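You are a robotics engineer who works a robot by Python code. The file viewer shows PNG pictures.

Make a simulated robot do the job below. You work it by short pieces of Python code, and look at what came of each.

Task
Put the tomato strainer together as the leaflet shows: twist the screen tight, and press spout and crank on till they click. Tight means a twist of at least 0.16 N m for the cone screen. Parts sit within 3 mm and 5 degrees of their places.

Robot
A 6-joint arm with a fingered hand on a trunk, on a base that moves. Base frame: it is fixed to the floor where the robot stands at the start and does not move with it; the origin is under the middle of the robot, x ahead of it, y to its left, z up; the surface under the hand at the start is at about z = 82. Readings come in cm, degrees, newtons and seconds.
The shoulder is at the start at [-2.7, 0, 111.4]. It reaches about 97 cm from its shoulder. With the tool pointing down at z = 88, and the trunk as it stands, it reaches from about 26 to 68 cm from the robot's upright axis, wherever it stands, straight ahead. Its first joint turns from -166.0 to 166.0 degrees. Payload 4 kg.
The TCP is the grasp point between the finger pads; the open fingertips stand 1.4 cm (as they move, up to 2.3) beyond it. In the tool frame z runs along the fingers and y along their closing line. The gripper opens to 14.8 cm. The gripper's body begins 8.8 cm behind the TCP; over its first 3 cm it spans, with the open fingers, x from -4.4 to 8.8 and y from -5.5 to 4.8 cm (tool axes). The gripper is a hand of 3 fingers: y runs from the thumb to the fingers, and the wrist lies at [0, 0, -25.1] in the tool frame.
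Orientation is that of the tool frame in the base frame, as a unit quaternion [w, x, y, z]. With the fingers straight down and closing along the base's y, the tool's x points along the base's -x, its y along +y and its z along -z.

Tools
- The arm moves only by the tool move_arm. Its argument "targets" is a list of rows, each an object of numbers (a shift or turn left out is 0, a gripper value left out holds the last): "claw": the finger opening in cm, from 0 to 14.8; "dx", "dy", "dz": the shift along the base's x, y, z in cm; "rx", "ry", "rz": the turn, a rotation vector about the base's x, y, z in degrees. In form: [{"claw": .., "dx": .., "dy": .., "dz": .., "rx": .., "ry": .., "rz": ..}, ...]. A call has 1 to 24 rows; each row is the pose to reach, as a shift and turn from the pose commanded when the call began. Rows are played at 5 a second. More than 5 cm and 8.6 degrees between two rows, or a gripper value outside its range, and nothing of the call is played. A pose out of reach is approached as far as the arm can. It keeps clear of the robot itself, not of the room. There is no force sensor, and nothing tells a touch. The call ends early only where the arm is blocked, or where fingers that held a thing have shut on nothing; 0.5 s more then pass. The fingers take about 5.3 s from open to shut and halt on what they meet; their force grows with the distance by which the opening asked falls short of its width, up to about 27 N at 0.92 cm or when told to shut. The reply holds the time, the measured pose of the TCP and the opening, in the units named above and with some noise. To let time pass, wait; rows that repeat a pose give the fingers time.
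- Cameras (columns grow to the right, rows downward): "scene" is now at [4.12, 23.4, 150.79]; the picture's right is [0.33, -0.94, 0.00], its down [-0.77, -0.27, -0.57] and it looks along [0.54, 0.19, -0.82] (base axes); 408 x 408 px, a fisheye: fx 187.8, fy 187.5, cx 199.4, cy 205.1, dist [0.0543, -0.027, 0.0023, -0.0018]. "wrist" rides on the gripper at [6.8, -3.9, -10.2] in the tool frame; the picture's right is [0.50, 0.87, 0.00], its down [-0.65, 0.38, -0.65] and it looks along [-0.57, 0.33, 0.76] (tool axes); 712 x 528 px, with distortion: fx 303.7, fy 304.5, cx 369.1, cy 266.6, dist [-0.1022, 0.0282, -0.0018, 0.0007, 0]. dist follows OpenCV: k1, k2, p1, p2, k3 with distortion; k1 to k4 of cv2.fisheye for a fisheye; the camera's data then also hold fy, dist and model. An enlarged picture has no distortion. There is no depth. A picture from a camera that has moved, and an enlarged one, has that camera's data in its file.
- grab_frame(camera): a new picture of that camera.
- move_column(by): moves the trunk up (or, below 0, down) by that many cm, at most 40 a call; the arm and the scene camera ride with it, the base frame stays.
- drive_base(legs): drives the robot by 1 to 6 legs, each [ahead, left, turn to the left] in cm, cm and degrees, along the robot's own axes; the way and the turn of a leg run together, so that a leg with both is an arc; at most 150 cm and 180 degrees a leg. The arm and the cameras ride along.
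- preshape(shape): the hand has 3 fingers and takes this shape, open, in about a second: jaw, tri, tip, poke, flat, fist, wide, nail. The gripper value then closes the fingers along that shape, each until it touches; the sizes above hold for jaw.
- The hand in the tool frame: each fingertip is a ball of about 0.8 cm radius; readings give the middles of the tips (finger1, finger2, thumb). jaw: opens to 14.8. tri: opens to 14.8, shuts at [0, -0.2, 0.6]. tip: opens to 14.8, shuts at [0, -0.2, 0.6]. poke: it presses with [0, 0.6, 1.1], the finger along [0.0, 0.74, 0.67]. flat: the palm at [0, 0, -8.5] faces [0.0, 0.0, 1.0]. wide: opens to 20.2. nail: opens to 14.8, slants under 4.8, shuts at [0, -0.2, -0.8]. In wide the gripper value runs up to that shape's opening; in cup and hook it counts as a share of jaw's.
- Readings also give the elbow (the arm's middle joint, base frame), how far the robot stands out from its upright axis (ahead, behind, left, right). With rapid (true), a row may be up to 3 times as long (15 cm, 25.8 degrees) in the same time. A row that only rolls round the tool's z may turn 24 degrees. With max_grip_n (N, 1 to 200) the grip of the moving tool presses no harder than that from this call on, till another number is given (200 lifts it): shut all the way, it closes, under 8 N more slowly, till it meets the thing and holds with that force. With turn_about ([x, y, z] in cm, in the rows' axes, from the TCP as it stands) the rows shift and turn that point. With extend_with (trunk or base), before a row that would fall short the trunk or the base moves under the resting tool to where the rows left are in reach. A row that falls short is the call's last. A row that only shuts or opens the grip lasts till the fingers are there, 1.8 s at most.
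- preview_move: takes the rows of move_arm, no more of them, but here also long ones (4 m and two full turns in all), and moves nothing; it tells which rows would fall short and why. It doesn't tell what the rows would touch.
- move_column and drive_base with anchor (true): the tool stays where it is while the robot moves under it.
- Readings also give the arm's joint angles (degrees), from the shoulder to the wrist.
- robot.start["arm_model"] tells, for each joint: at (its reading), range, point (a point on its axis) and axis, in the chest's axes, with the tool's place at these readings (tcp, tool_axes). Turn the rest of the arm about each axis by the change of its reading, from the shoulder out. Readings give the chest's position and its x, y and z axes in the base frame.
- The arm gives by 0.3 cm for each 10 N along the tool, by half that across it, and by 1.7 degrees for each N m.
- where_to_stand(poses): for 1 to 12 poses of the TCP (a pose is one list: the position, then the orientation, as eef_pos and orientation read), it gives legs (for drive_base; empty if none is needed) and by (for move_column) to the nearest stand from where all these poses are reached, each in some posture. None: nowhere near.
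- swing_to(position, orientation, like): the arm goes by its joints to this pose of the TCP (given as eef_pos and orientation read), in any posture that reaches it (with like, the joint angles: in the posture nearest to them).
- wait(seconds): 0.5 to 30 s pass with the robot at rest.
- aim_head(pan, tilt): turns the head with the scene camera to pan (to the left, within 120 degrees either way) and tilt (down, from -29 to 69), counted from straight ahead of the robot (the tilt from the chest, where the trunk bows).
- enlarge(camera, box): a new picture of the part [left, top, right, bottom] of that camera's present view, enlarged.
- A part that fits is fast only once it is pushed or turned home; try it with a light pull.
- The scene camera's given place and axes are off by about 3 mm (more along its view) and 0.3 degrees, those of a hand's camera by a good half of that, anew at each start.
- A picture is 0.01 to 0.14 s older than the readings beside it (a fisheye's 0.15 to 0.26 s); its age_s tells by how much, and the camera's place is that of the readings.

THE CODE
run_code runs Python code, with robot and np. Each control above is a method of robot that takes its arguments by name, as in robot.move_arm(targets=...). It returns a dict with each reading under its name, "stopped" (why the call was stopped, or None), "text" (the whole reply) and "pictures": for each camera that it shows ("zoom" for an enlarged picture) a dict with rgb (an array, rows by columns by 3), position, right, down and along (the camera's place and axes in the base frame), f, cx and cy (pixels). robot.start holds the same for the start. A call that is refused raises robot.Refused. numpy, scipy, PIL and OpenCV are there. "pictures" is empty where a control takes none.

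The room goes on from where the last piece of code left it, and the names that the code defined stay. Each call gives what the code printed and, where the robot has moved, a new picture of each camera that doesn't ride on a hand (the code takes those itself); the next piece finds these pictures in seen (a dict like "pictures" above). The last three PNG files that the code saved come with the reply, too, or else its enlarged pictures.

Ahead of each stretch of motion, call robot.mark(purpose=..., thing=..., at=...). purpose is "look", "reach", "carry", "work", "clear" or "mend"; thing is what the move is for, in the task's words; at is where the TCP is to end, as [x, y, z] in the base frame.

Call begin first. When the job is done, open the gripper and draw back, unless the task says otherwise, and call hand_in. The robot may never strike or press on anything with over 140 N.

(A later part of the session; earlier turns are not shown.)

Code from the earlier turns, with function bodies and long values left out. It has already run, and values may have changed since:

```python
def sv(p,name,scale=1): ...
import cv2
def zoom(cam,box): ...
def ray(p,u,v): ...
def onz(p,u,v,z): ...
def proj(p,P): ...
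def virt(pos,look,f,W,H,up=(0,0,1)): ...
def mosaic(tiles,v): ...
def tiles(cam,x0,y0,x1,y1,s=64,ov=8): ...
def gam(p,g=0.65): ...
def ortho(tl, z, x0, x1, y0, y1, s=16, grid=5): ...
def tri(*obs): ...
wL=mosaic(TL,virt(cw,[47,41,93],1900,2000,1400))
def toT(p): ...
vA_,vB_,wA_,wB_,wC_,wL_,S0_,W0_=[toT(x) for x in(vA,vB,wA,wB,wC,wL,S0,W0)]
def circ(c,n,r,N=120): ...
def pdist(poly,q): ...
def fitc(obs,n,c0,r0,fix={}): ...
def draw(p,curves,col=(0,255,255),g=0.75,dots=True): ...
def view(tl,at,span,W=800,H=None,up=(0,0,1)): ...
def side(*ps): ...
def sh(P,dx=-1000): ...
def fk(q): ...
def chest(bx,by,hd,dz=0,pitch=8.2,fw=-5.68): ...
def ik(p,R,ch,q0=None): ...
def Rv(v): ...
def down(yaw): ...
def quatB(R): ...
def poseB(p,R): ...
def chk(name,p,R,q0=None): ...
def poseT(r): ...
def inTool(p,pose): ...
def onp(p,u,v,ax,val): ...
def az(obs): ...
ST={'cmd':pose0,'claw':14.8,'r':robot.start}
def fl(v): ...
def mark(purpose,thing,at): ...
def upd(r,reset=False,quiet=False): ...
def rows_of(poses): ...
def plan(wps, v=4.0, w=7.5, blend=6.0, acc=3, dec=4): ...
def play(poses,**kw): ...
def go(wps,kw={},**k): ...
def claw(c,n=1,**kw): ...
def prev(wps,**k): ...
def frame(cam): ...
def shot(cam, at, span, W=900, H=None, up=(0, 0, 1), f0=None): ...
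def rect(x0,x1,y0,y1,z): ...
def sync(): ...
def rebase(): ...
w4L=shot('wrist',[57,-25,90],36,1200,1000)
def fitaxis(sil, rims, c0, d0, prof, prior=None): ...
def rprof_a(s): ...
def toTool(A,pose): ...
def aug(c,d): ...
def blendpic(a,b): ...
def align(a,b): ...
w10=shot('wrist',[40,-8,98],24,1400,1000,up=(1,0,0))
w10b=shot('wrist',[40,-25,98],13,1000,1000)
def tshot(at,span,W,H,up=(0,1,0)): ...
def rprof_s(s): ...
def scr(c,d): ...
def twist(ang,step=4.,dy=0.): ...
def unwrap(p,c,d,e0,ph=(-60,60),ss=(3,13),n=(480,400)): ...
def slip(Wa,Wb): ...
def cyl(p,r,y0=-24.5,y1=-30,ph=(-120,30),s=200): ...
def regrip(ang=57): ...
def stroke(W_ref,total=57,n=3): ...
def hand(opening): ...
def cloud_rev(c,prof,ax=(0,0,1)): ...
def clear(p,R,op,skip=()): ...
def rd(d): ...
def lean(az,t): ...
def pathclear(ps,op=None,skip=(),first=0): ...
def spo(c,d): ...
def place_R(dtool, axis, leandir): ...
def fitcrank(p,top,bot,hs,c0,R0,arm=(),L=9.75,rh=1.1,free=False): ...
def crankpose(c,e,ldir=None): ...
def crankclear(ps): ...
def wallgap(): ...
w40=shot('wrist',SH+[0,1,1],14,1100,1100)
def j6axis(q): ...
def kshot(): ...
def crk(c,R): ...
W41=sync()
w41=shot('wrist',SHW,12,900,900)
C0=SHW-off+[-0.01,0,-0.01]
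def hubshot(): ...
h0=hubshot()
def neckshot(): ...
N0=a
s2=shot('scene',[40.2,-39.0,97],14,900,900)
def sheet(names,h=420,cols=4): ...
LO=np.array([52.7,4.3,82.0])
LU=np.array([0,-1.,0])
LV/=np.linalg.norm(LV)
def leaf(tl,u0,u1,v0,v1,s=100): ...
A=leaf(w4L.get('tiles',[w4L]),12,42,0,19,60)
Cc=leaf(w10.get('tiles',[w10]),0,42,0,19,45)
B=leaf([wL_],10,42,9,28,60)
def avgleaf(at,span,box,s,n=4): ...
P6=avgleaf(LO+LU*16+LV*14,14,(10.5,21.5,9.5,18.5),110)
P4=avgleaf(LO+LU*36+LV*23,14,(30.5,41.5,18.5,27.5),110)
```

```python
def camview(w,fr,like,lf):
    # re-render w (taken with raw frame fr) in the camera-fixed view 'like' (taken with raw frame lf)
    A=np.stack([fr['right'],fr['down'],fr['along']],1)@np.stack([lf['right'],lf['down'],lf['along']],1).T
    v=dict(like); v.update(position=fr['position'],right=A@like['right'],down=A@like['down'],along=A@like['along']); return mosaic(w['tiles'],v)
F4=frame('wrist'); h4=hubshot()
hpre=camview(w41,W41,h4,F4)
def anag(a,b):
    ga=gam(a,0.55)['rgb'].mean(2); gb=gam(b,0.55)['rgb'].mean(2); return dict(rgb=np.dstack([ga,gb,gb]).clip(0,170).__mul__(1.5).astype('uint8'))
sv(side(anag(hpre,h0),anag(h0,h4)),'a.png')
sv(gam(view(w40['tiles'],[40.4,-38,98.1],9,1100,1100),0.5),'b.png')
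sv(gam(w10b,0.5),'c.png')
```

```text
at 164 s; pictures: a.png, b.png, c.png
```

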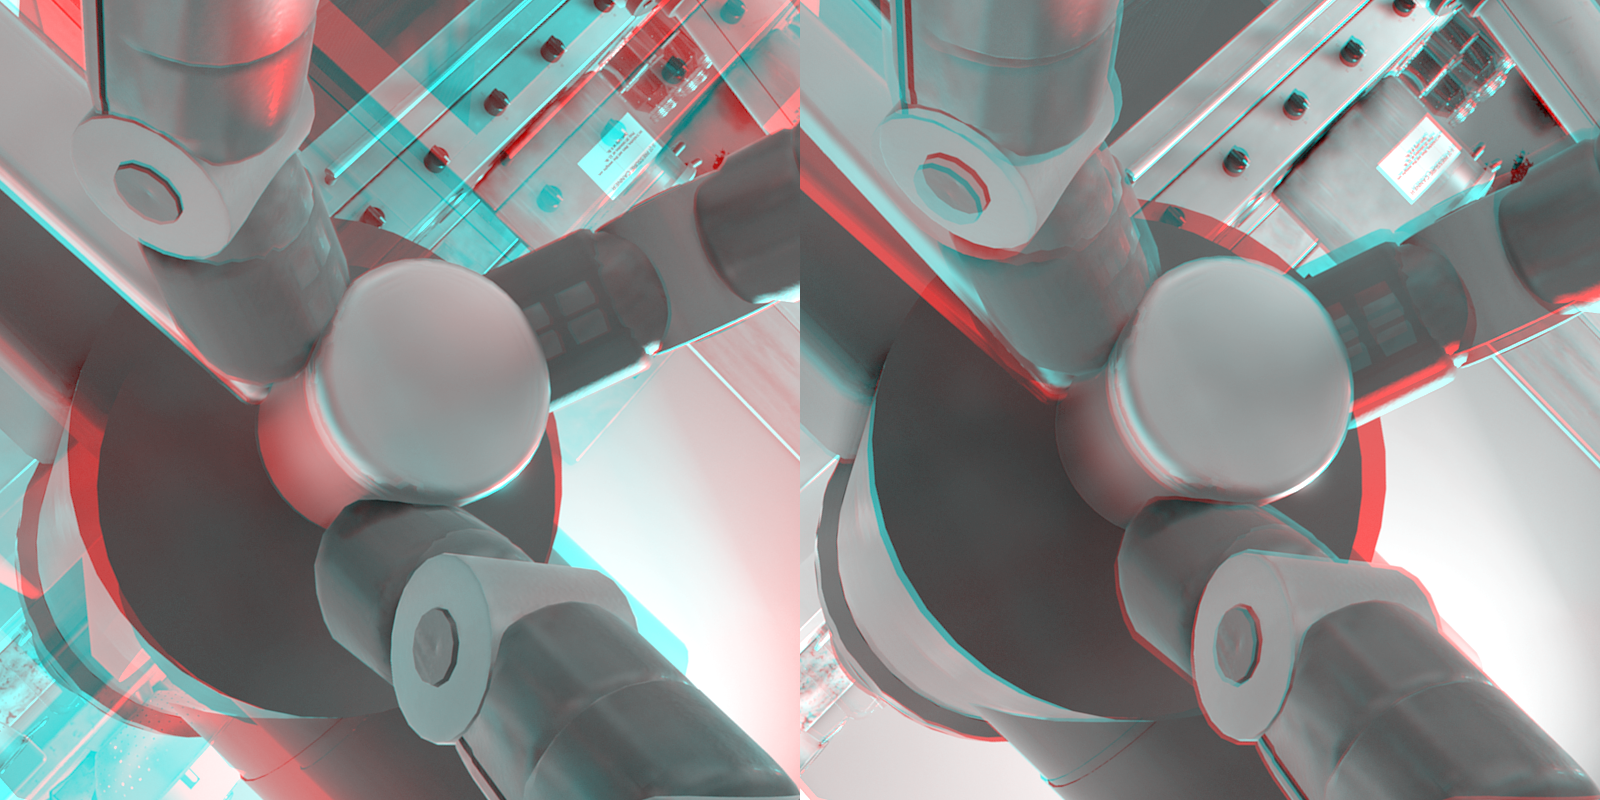

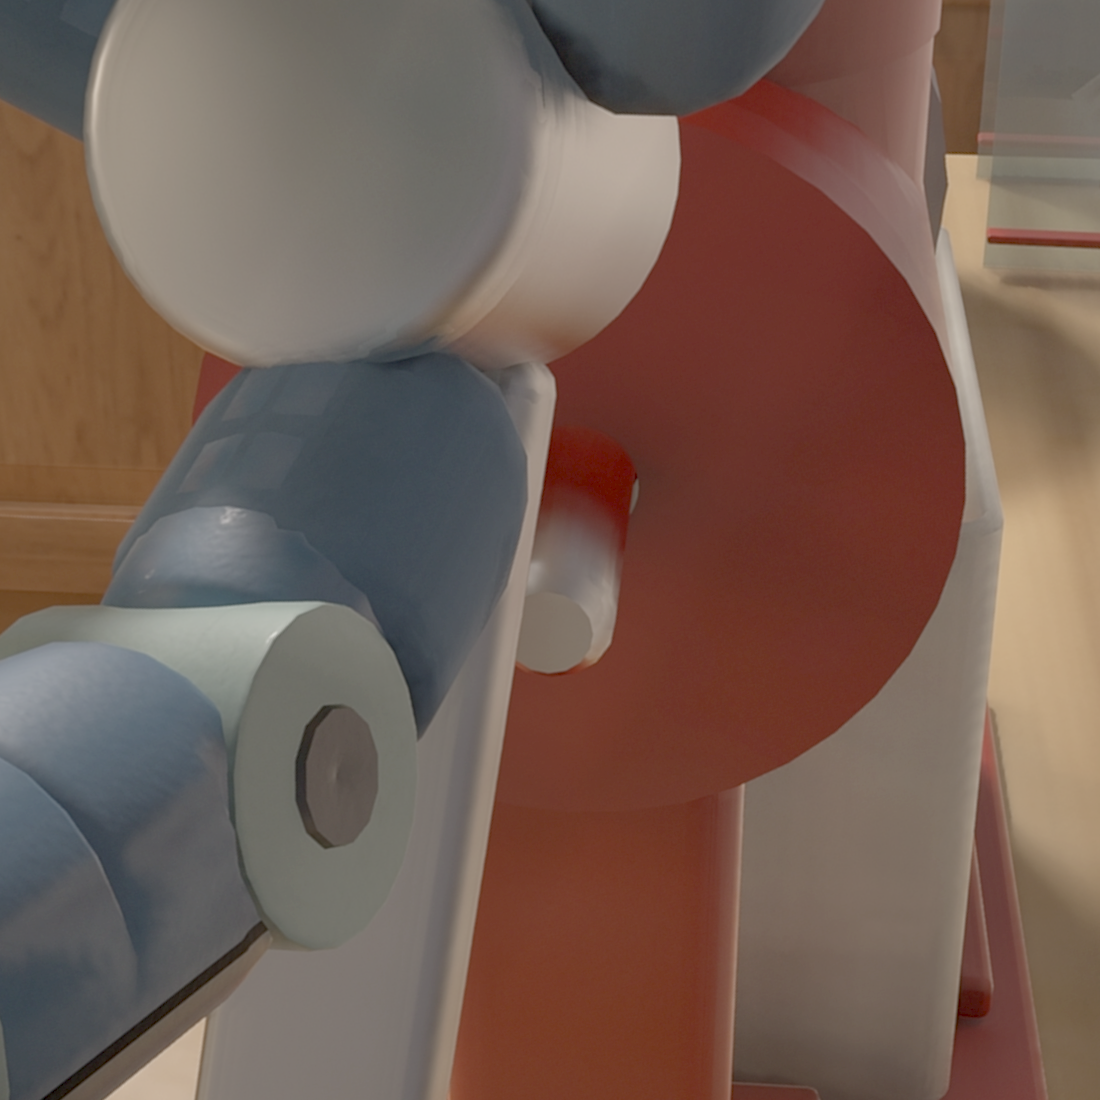

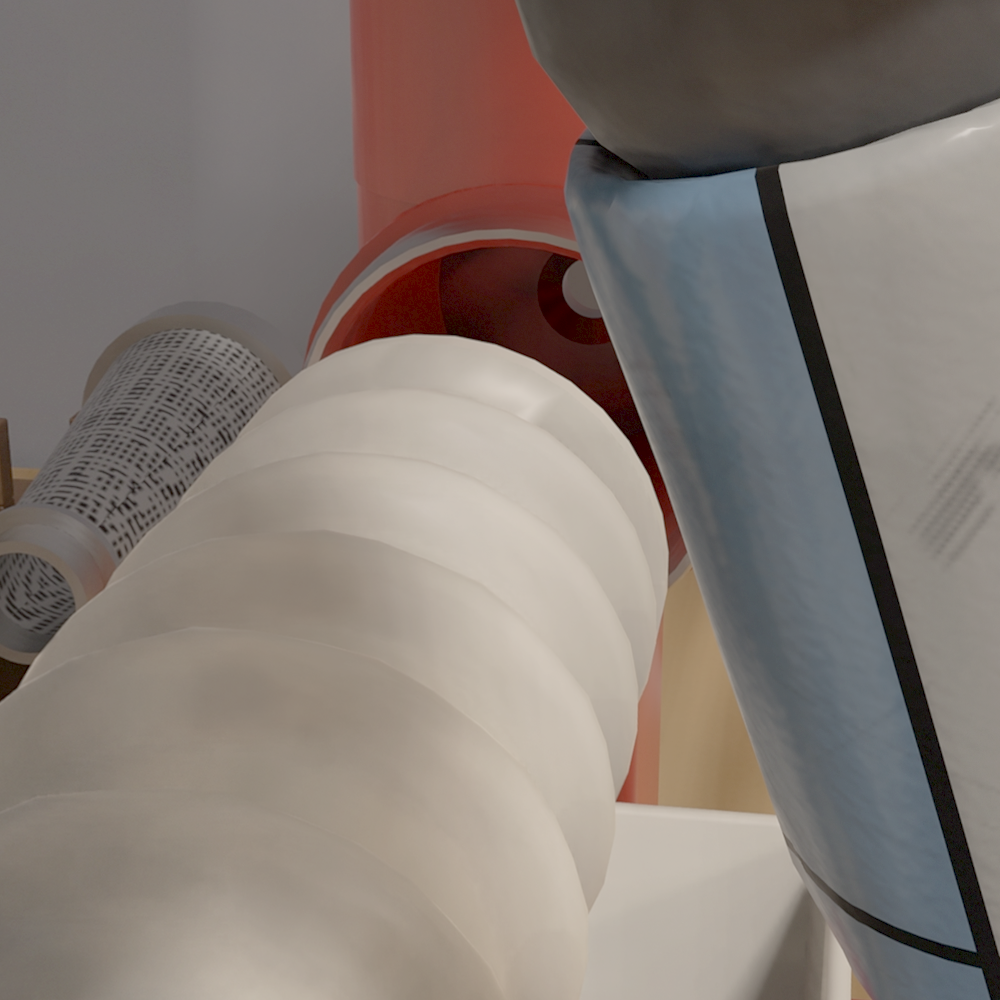

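```python
A=leaf(w4L['tiles'],26,41.5,4,9,120); sv(A,'a.png')
A7=leaf(w4L['tiles'],25.5,29.8,10.8,16,250); sv(A7,'b.png')
s5_=shot('scene',[38,-39,86],18,1100,1100); sv(gam(s5_,0.6),'c.png')
```

```text
at 164 s; pictures: a.png, b.png, c.png
```

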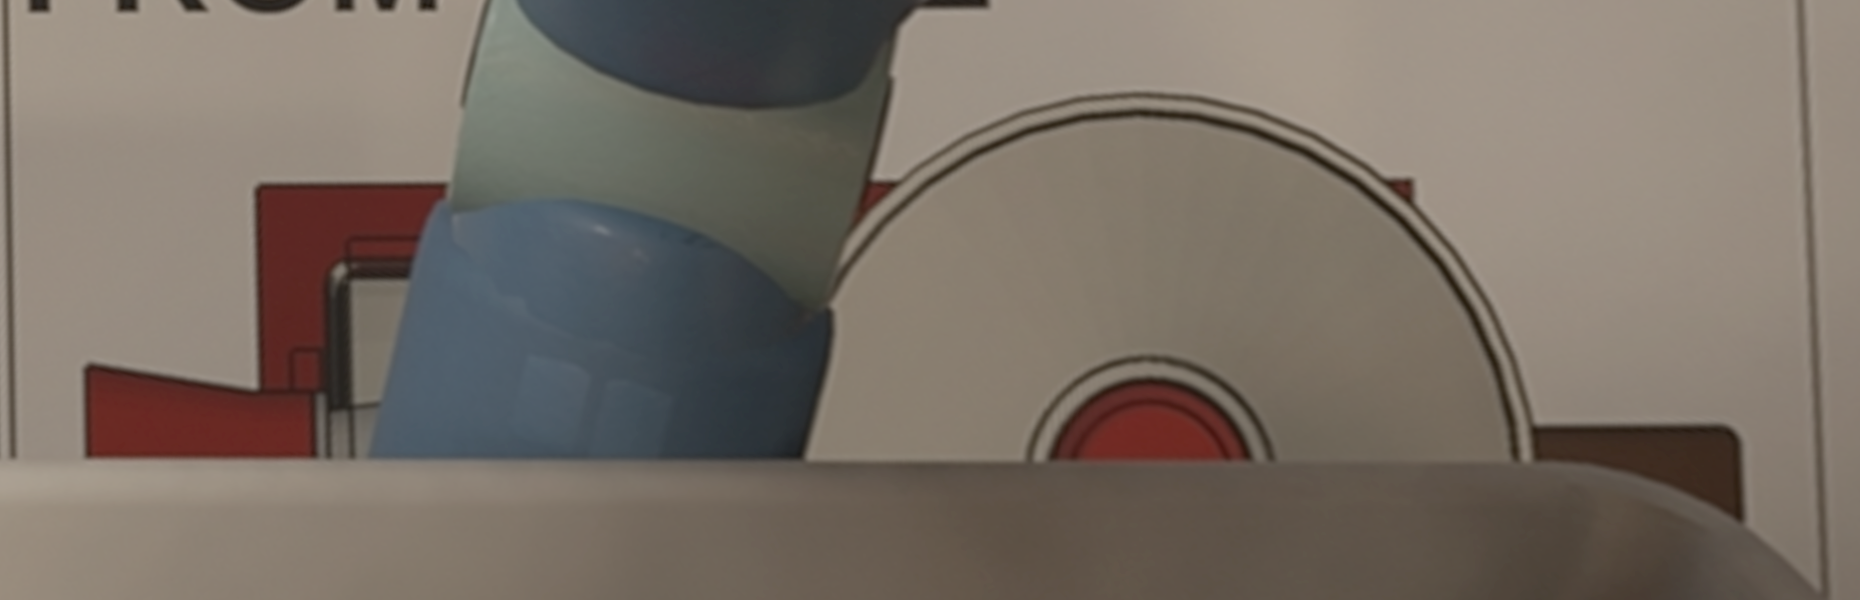

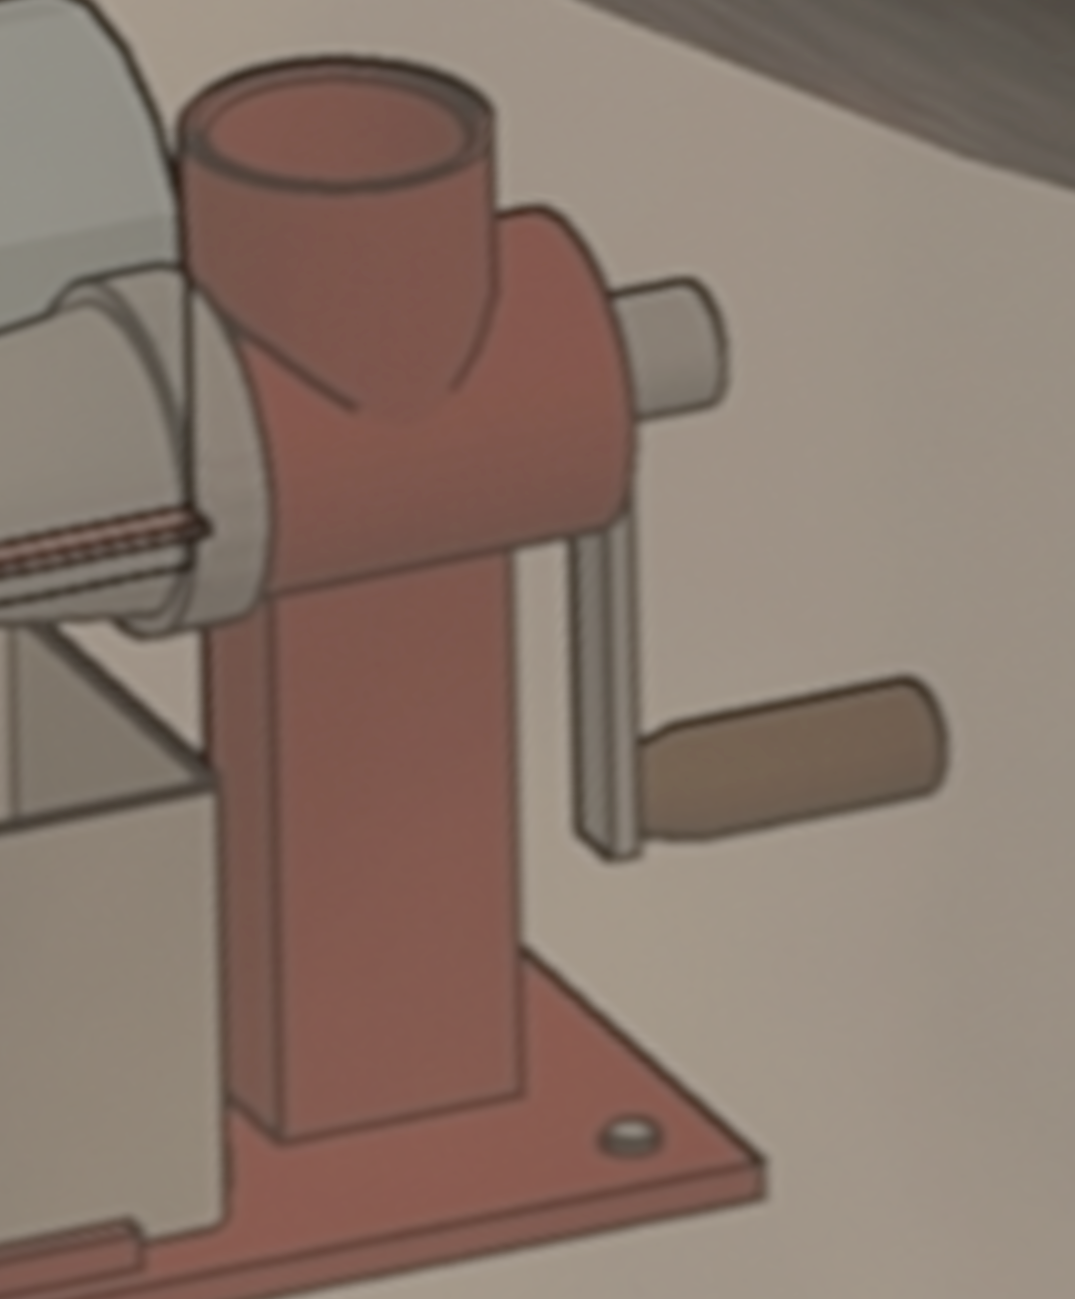

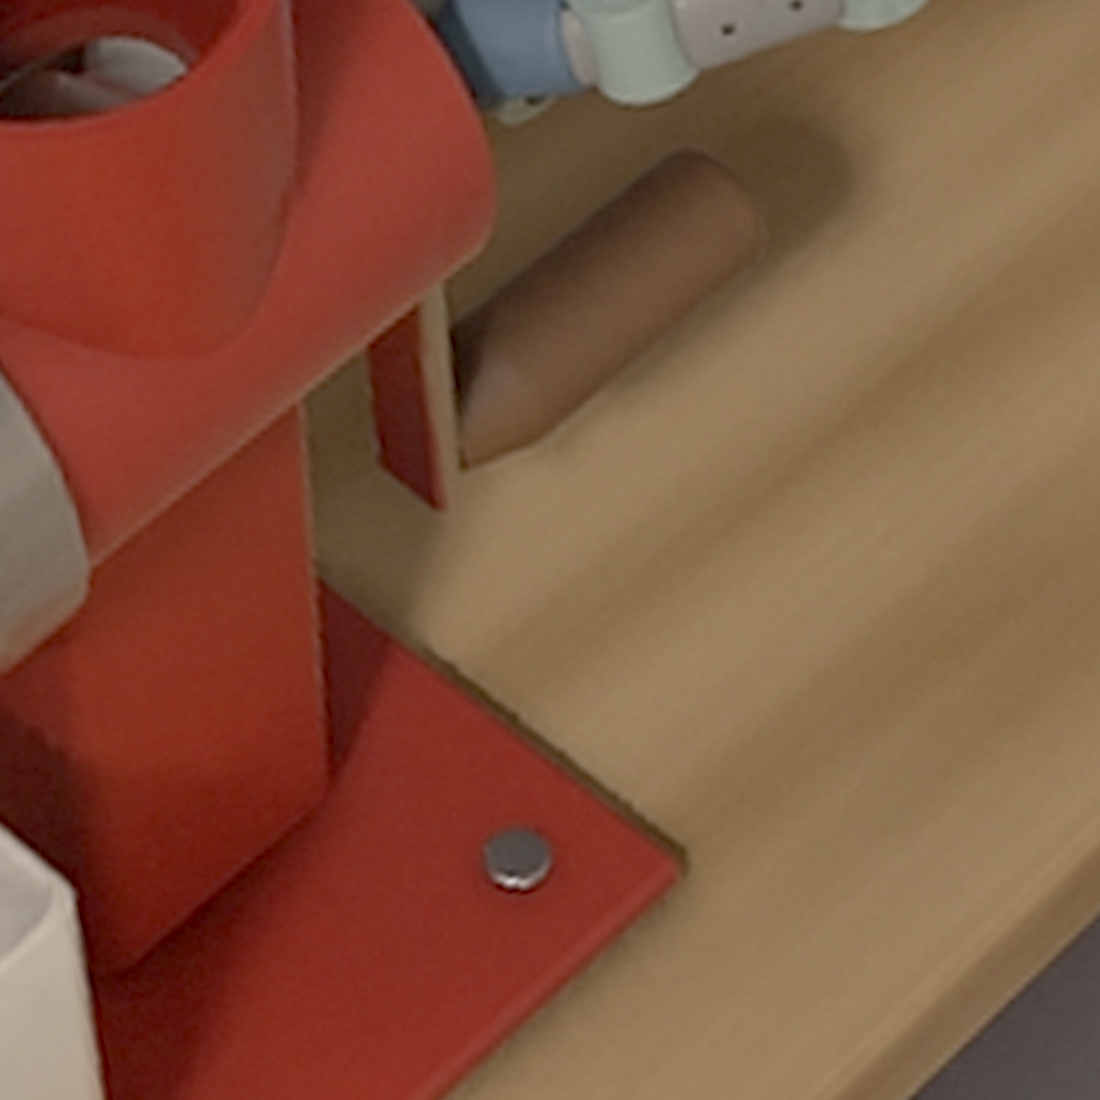

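```python
def kp(d,dx=0,dz=0,yaw=0,roll=0,pitch=0):
    c=C0+[dx,d,dz]; p,R=crankpose(c,0); piv=c+[0,-0.7,0]; Q=Rv([pitch,0,yaw])@Rv([0,roll,0]); return (piv+Q@(p-piv),Q@R,None)
mark('mend','auger',kp(1.55,0,0.05,7)[0])
ps=[kp(2.1,0,0.03,1),kp(2.35,0,0.05,3),kp(2.45,0,0.05,5),kp(2.45,0,0.05,7),kp(2.25,0,0.05,7),kp(2.0,0,0.05,7),kp(1.75,0,0.05,7),kp(1.55,0,0.05,7)]
print([np.round((p-R[:,2]*25.1)[1],2) for p,R,c in ps])
r=play(ps)
h5=hubshot(); print('cam err',ST['pose'][0]-ST['cmd'][0], h5['pose'][0]); N5=neckshot()
sv(side(h4,h5),'a.png'); sv(side(gam(N0,0.6),gam(N5,0.6)),'b.png'); sv(anag(h4,h5),'c.png')
```

```text
[np.float64(-63.78), np.float64(-63.66), np.float64(-63.65), np.float64(-63.71), np.float64(-63.91), np.float64(-64.16), np.float64(-64.41), np.float64(-64.61)]
t 166.3 stopped None | p [ 40.44 -39.84  98.26] err [ 0.01 -0.05  0.15] rot err [0.04 0.03 0.16] | w 2.08 tips [[1.61, 0.75, 0.5], [-1.52, 0.74, 0.49], [0.03, -1.69, 0.56]] | q [46.3, 54.9, 0.0, 81.0, 52.0, 111.7, 73.6] base [19.05, -10.31, 57.4] chest [16.08, -15.13, 111.82]
cam err [-0.13 -0.01  0.02] [ 40.31 -39.8   98.13]
at 166 s; pictures: scene, a.png, b.png, c.png
```

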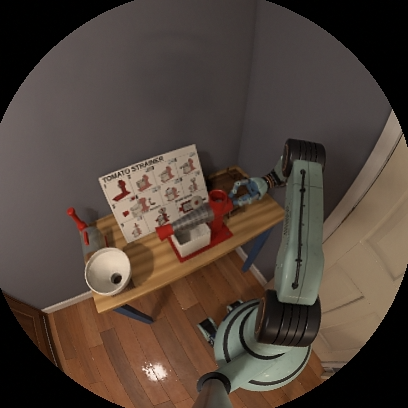

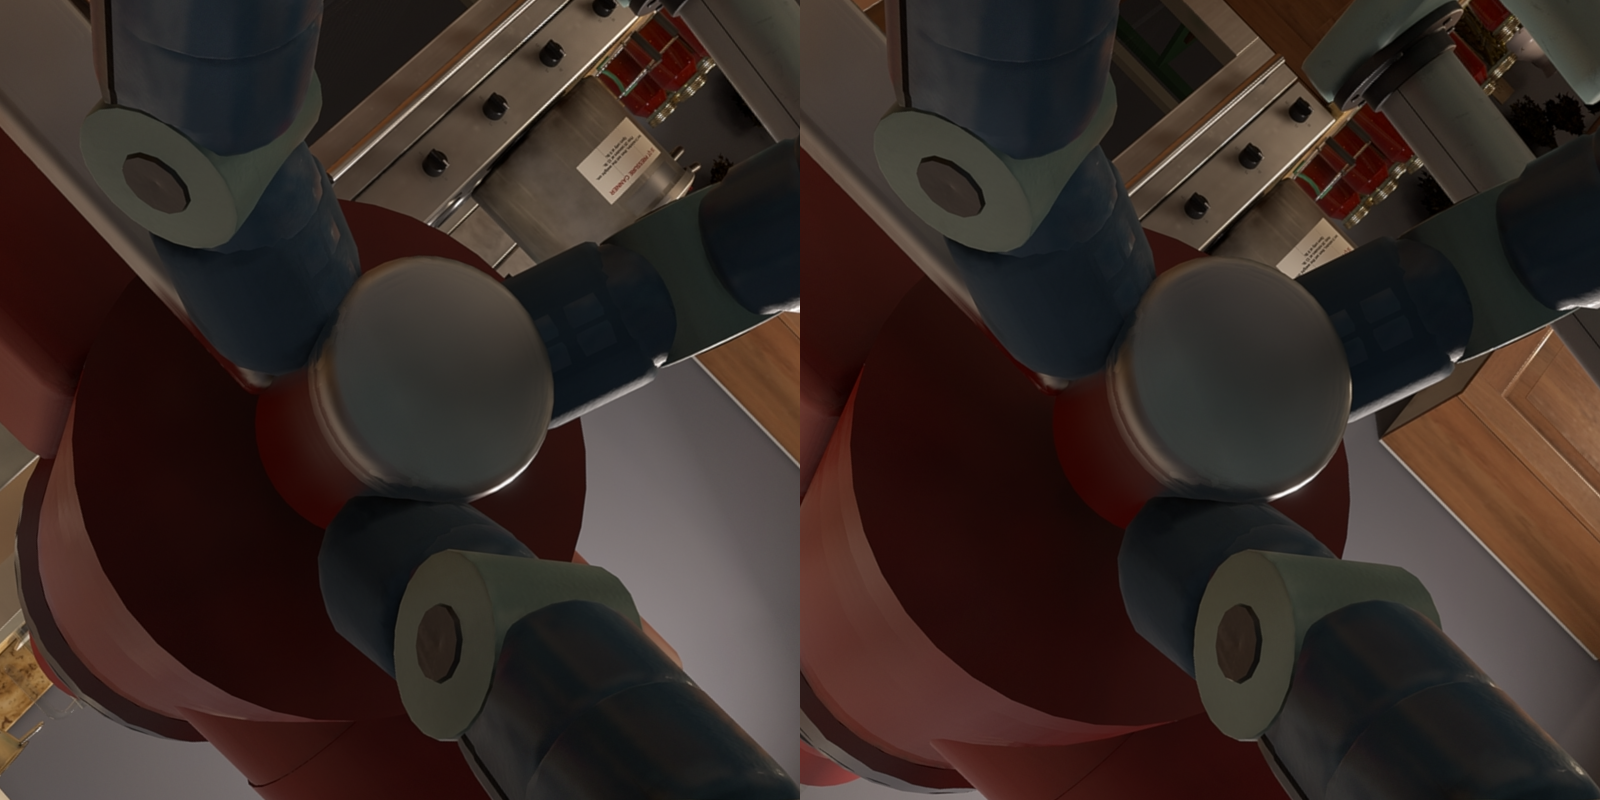

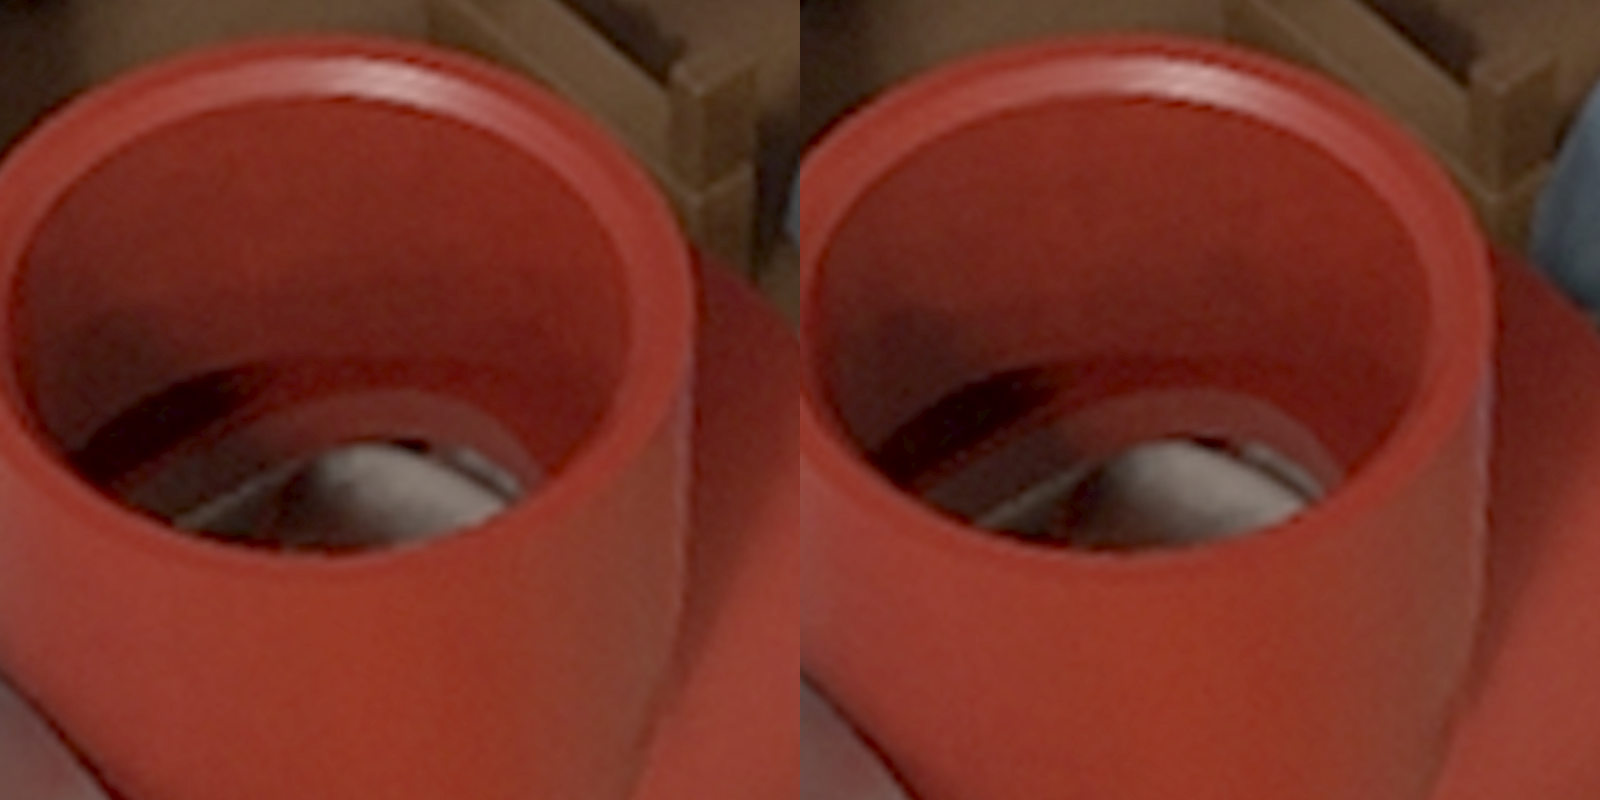

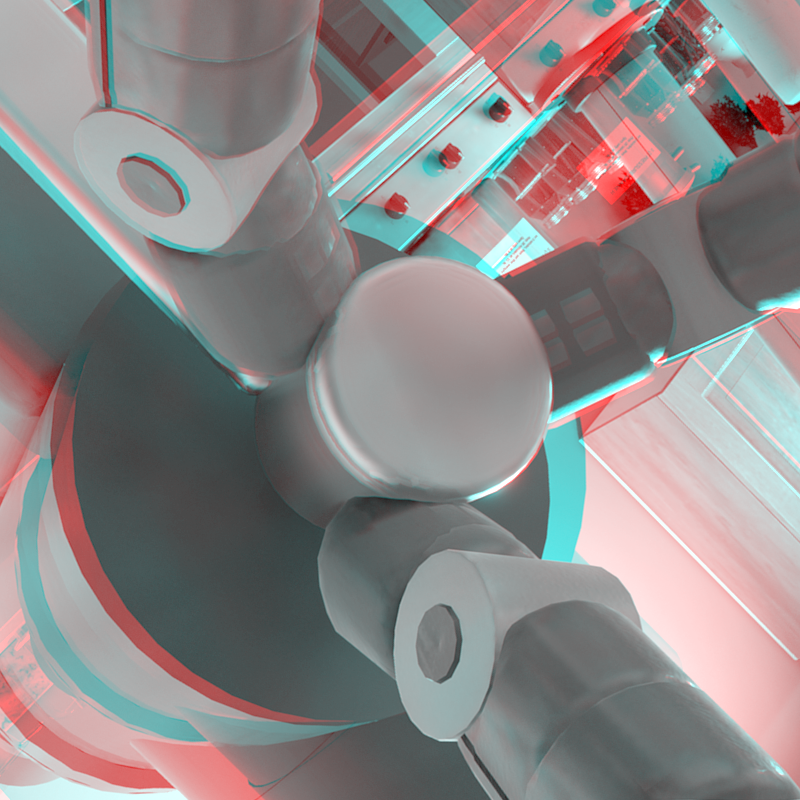

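```python
LD=np.array([-0.74,-0.67])
def kl(d,l,yaw=0,roll=0): return kp(d,LD[0]*l,0.05+LD[1]*l,yaw,roll)
mark('work','crank',kl(1.85,0.8)[0])
r=play([kl(1.55,0.05,4),kl(1.58,0.2,1.5),kl(1.65,0.4),kl(1.75,0.6),kl(1.85,0.8)])
h6=hubshot(); print('cam err',ST['pose'][0]-ST['cmd'][0], h6['pose'][0]); N6=neckshot()
sv(side(h4,h6),'a.png'); sv(side(gam(N0,0.6),gam(N6,0.6)),'b.png'); sv(anag(h5,h6),'c.png')
```

```text
t 167.8 stopped None | p [ 39.9  -39.73  97.79] err [ 0.24 -0.26  0.22] rot err [ 0.2  -0.03 -0.  ] | w 2.13 tips [[1.65, 0.57, 0.42], [-1.54, 0.49, 0.53], [-0.04, -2.03, 0.62]] | q [48.5, 52.7, 0.0, 88.2, 55.6, 107.2, 71.7] base [19.05, -10.3, 57.4] chest [16.13, -15.1, 111.83]
cam err [ 0.11 -0.19  0.21] [ 39.76 -39.67  97.79]
at 168 s; pictures: scene, a.png, b.png, c.png
```

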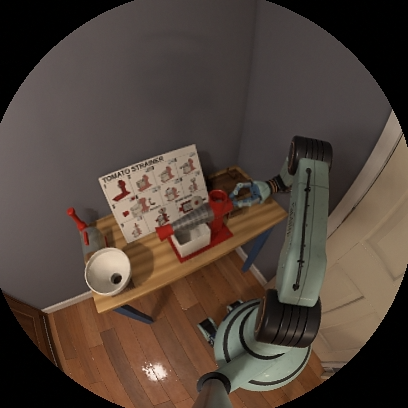

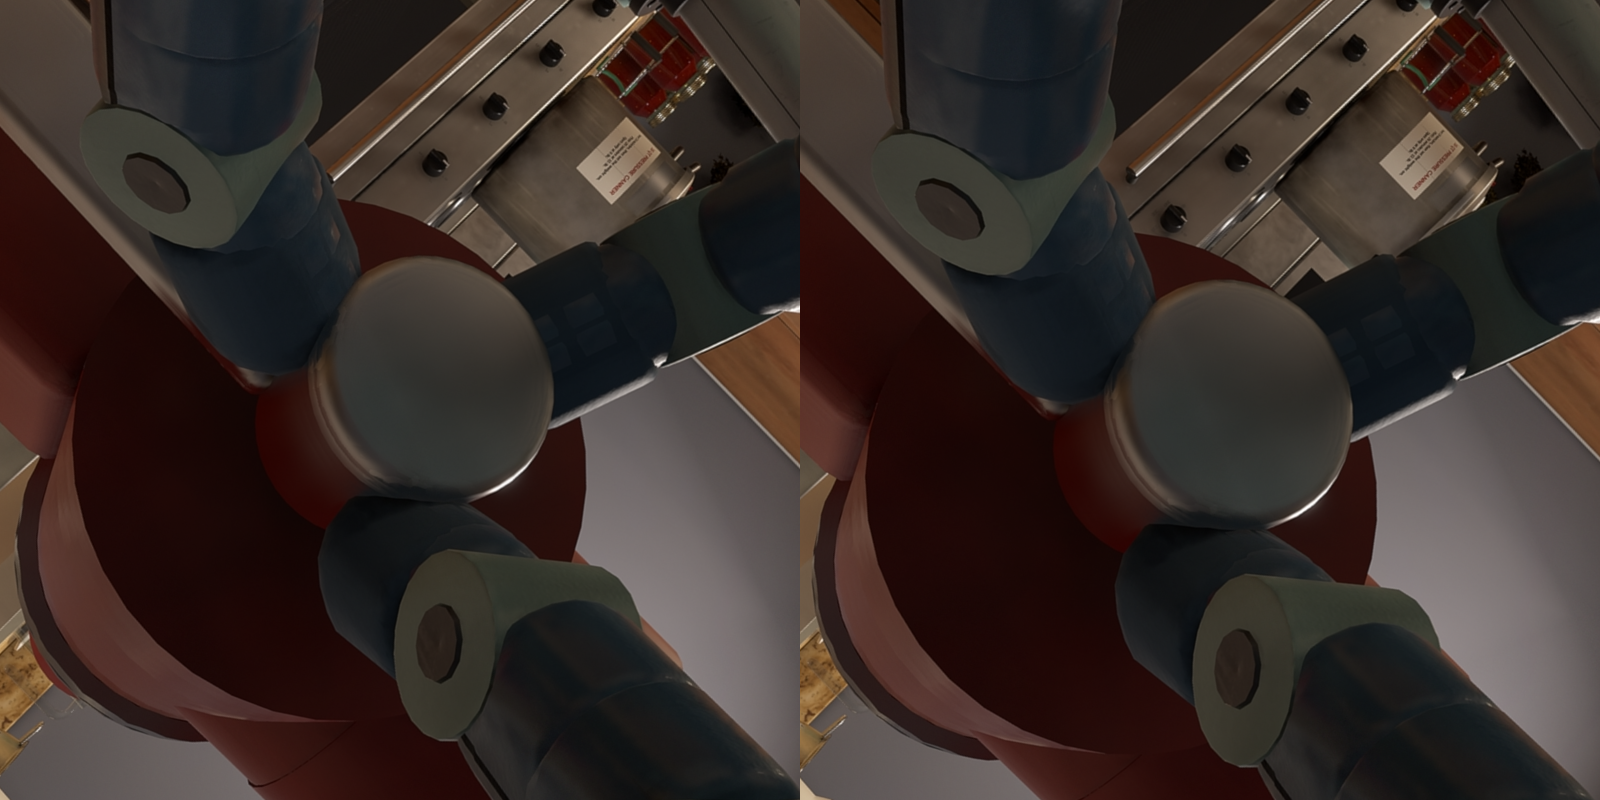

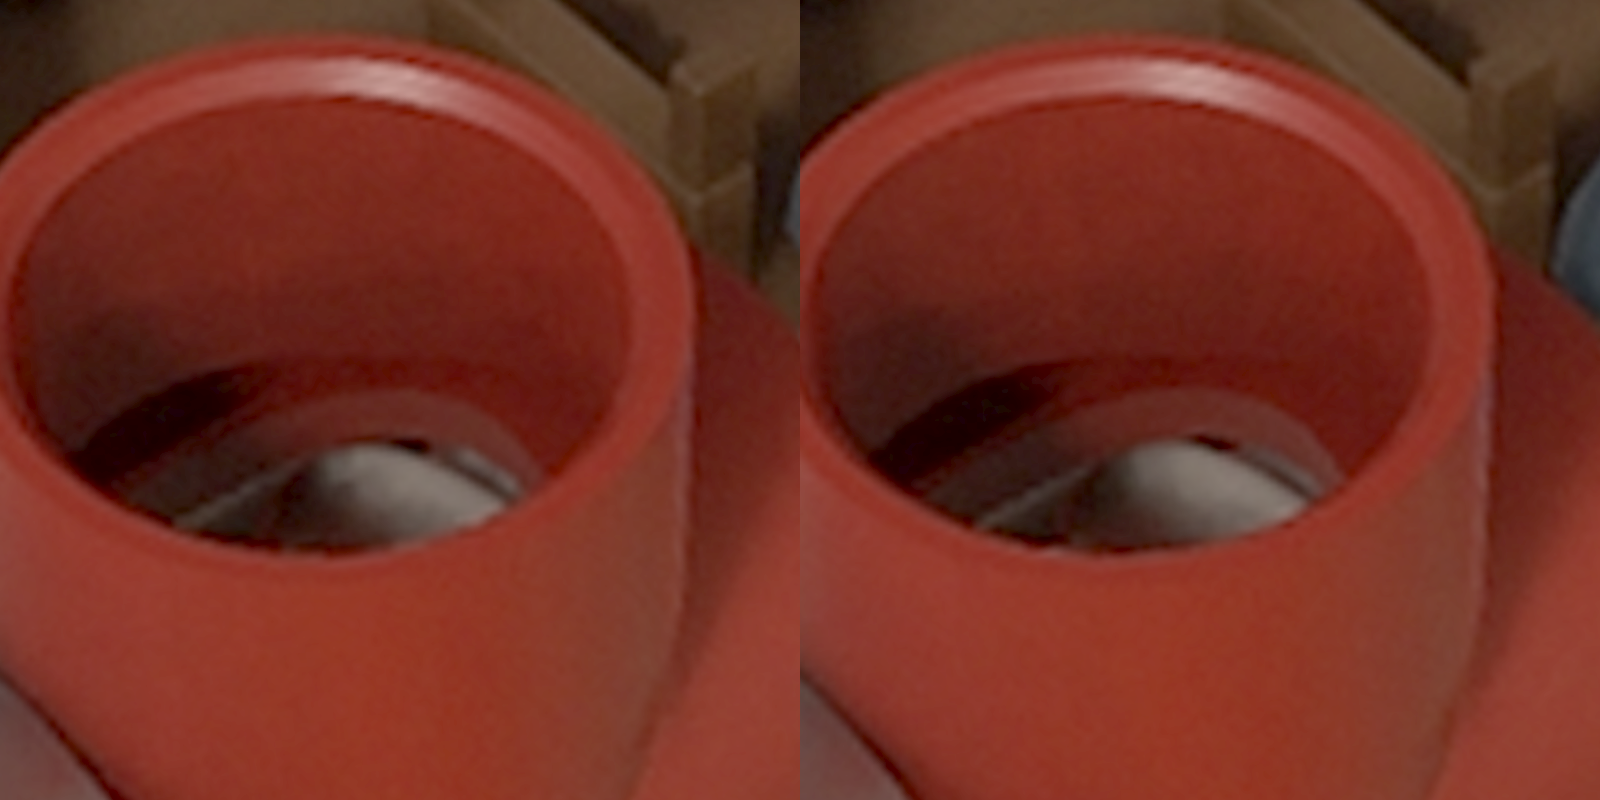

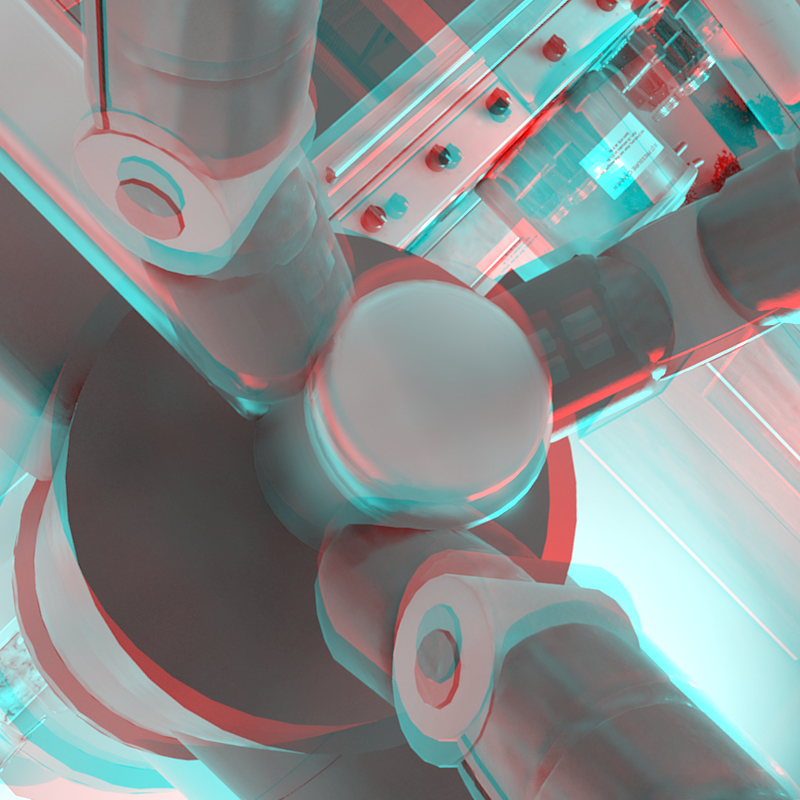

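```python
mark('work','crank',kl(2.8,1.0)[0])
r=play([kl(2.05,0.9),kl(2.25,1.0),kl(2.45,1.0),kl(2.65,1.0),kl(2.8,1.0)])
h7=hubshot(); print('cam err',ST['pose'][0]-ST['cmd'][0], h7['pose'][0]); N7=neckshot()
sv(side(h6,h7),'a.png'); sv(side(gam(N0,0.6),gam(N7,0.6)),'b.png')
s7_=shot('scene',[40.2,-39.0,97],14,900,900); sv(side(gam(s2,0.7),gam(s7_,0.7)),'c.png')
```

```text
t 169.1 stopped None | p [ 39.82 -38.71  97.79] err [ 0.32 -0.19  0.35] rot err [ 0.33 -0.04 -0.15] | w 2.18 tips [[1.57, 0.49, 0.42], [-1.54, 0.49, 0.53], [0.02, -2.21, 0.59]] | q [48.0, 52.0, 0.0, 90.1, 56.0, 106.2, 70.9] base [19.05, -10.3, 57.4] chest [16.0, -15.06, 111.75]
cam err [ 0.29 -0.2   0.31] [ 39.79 -38.72  97.74]
at 169 s; pictures: scene, a.png, b.png, c.png
```

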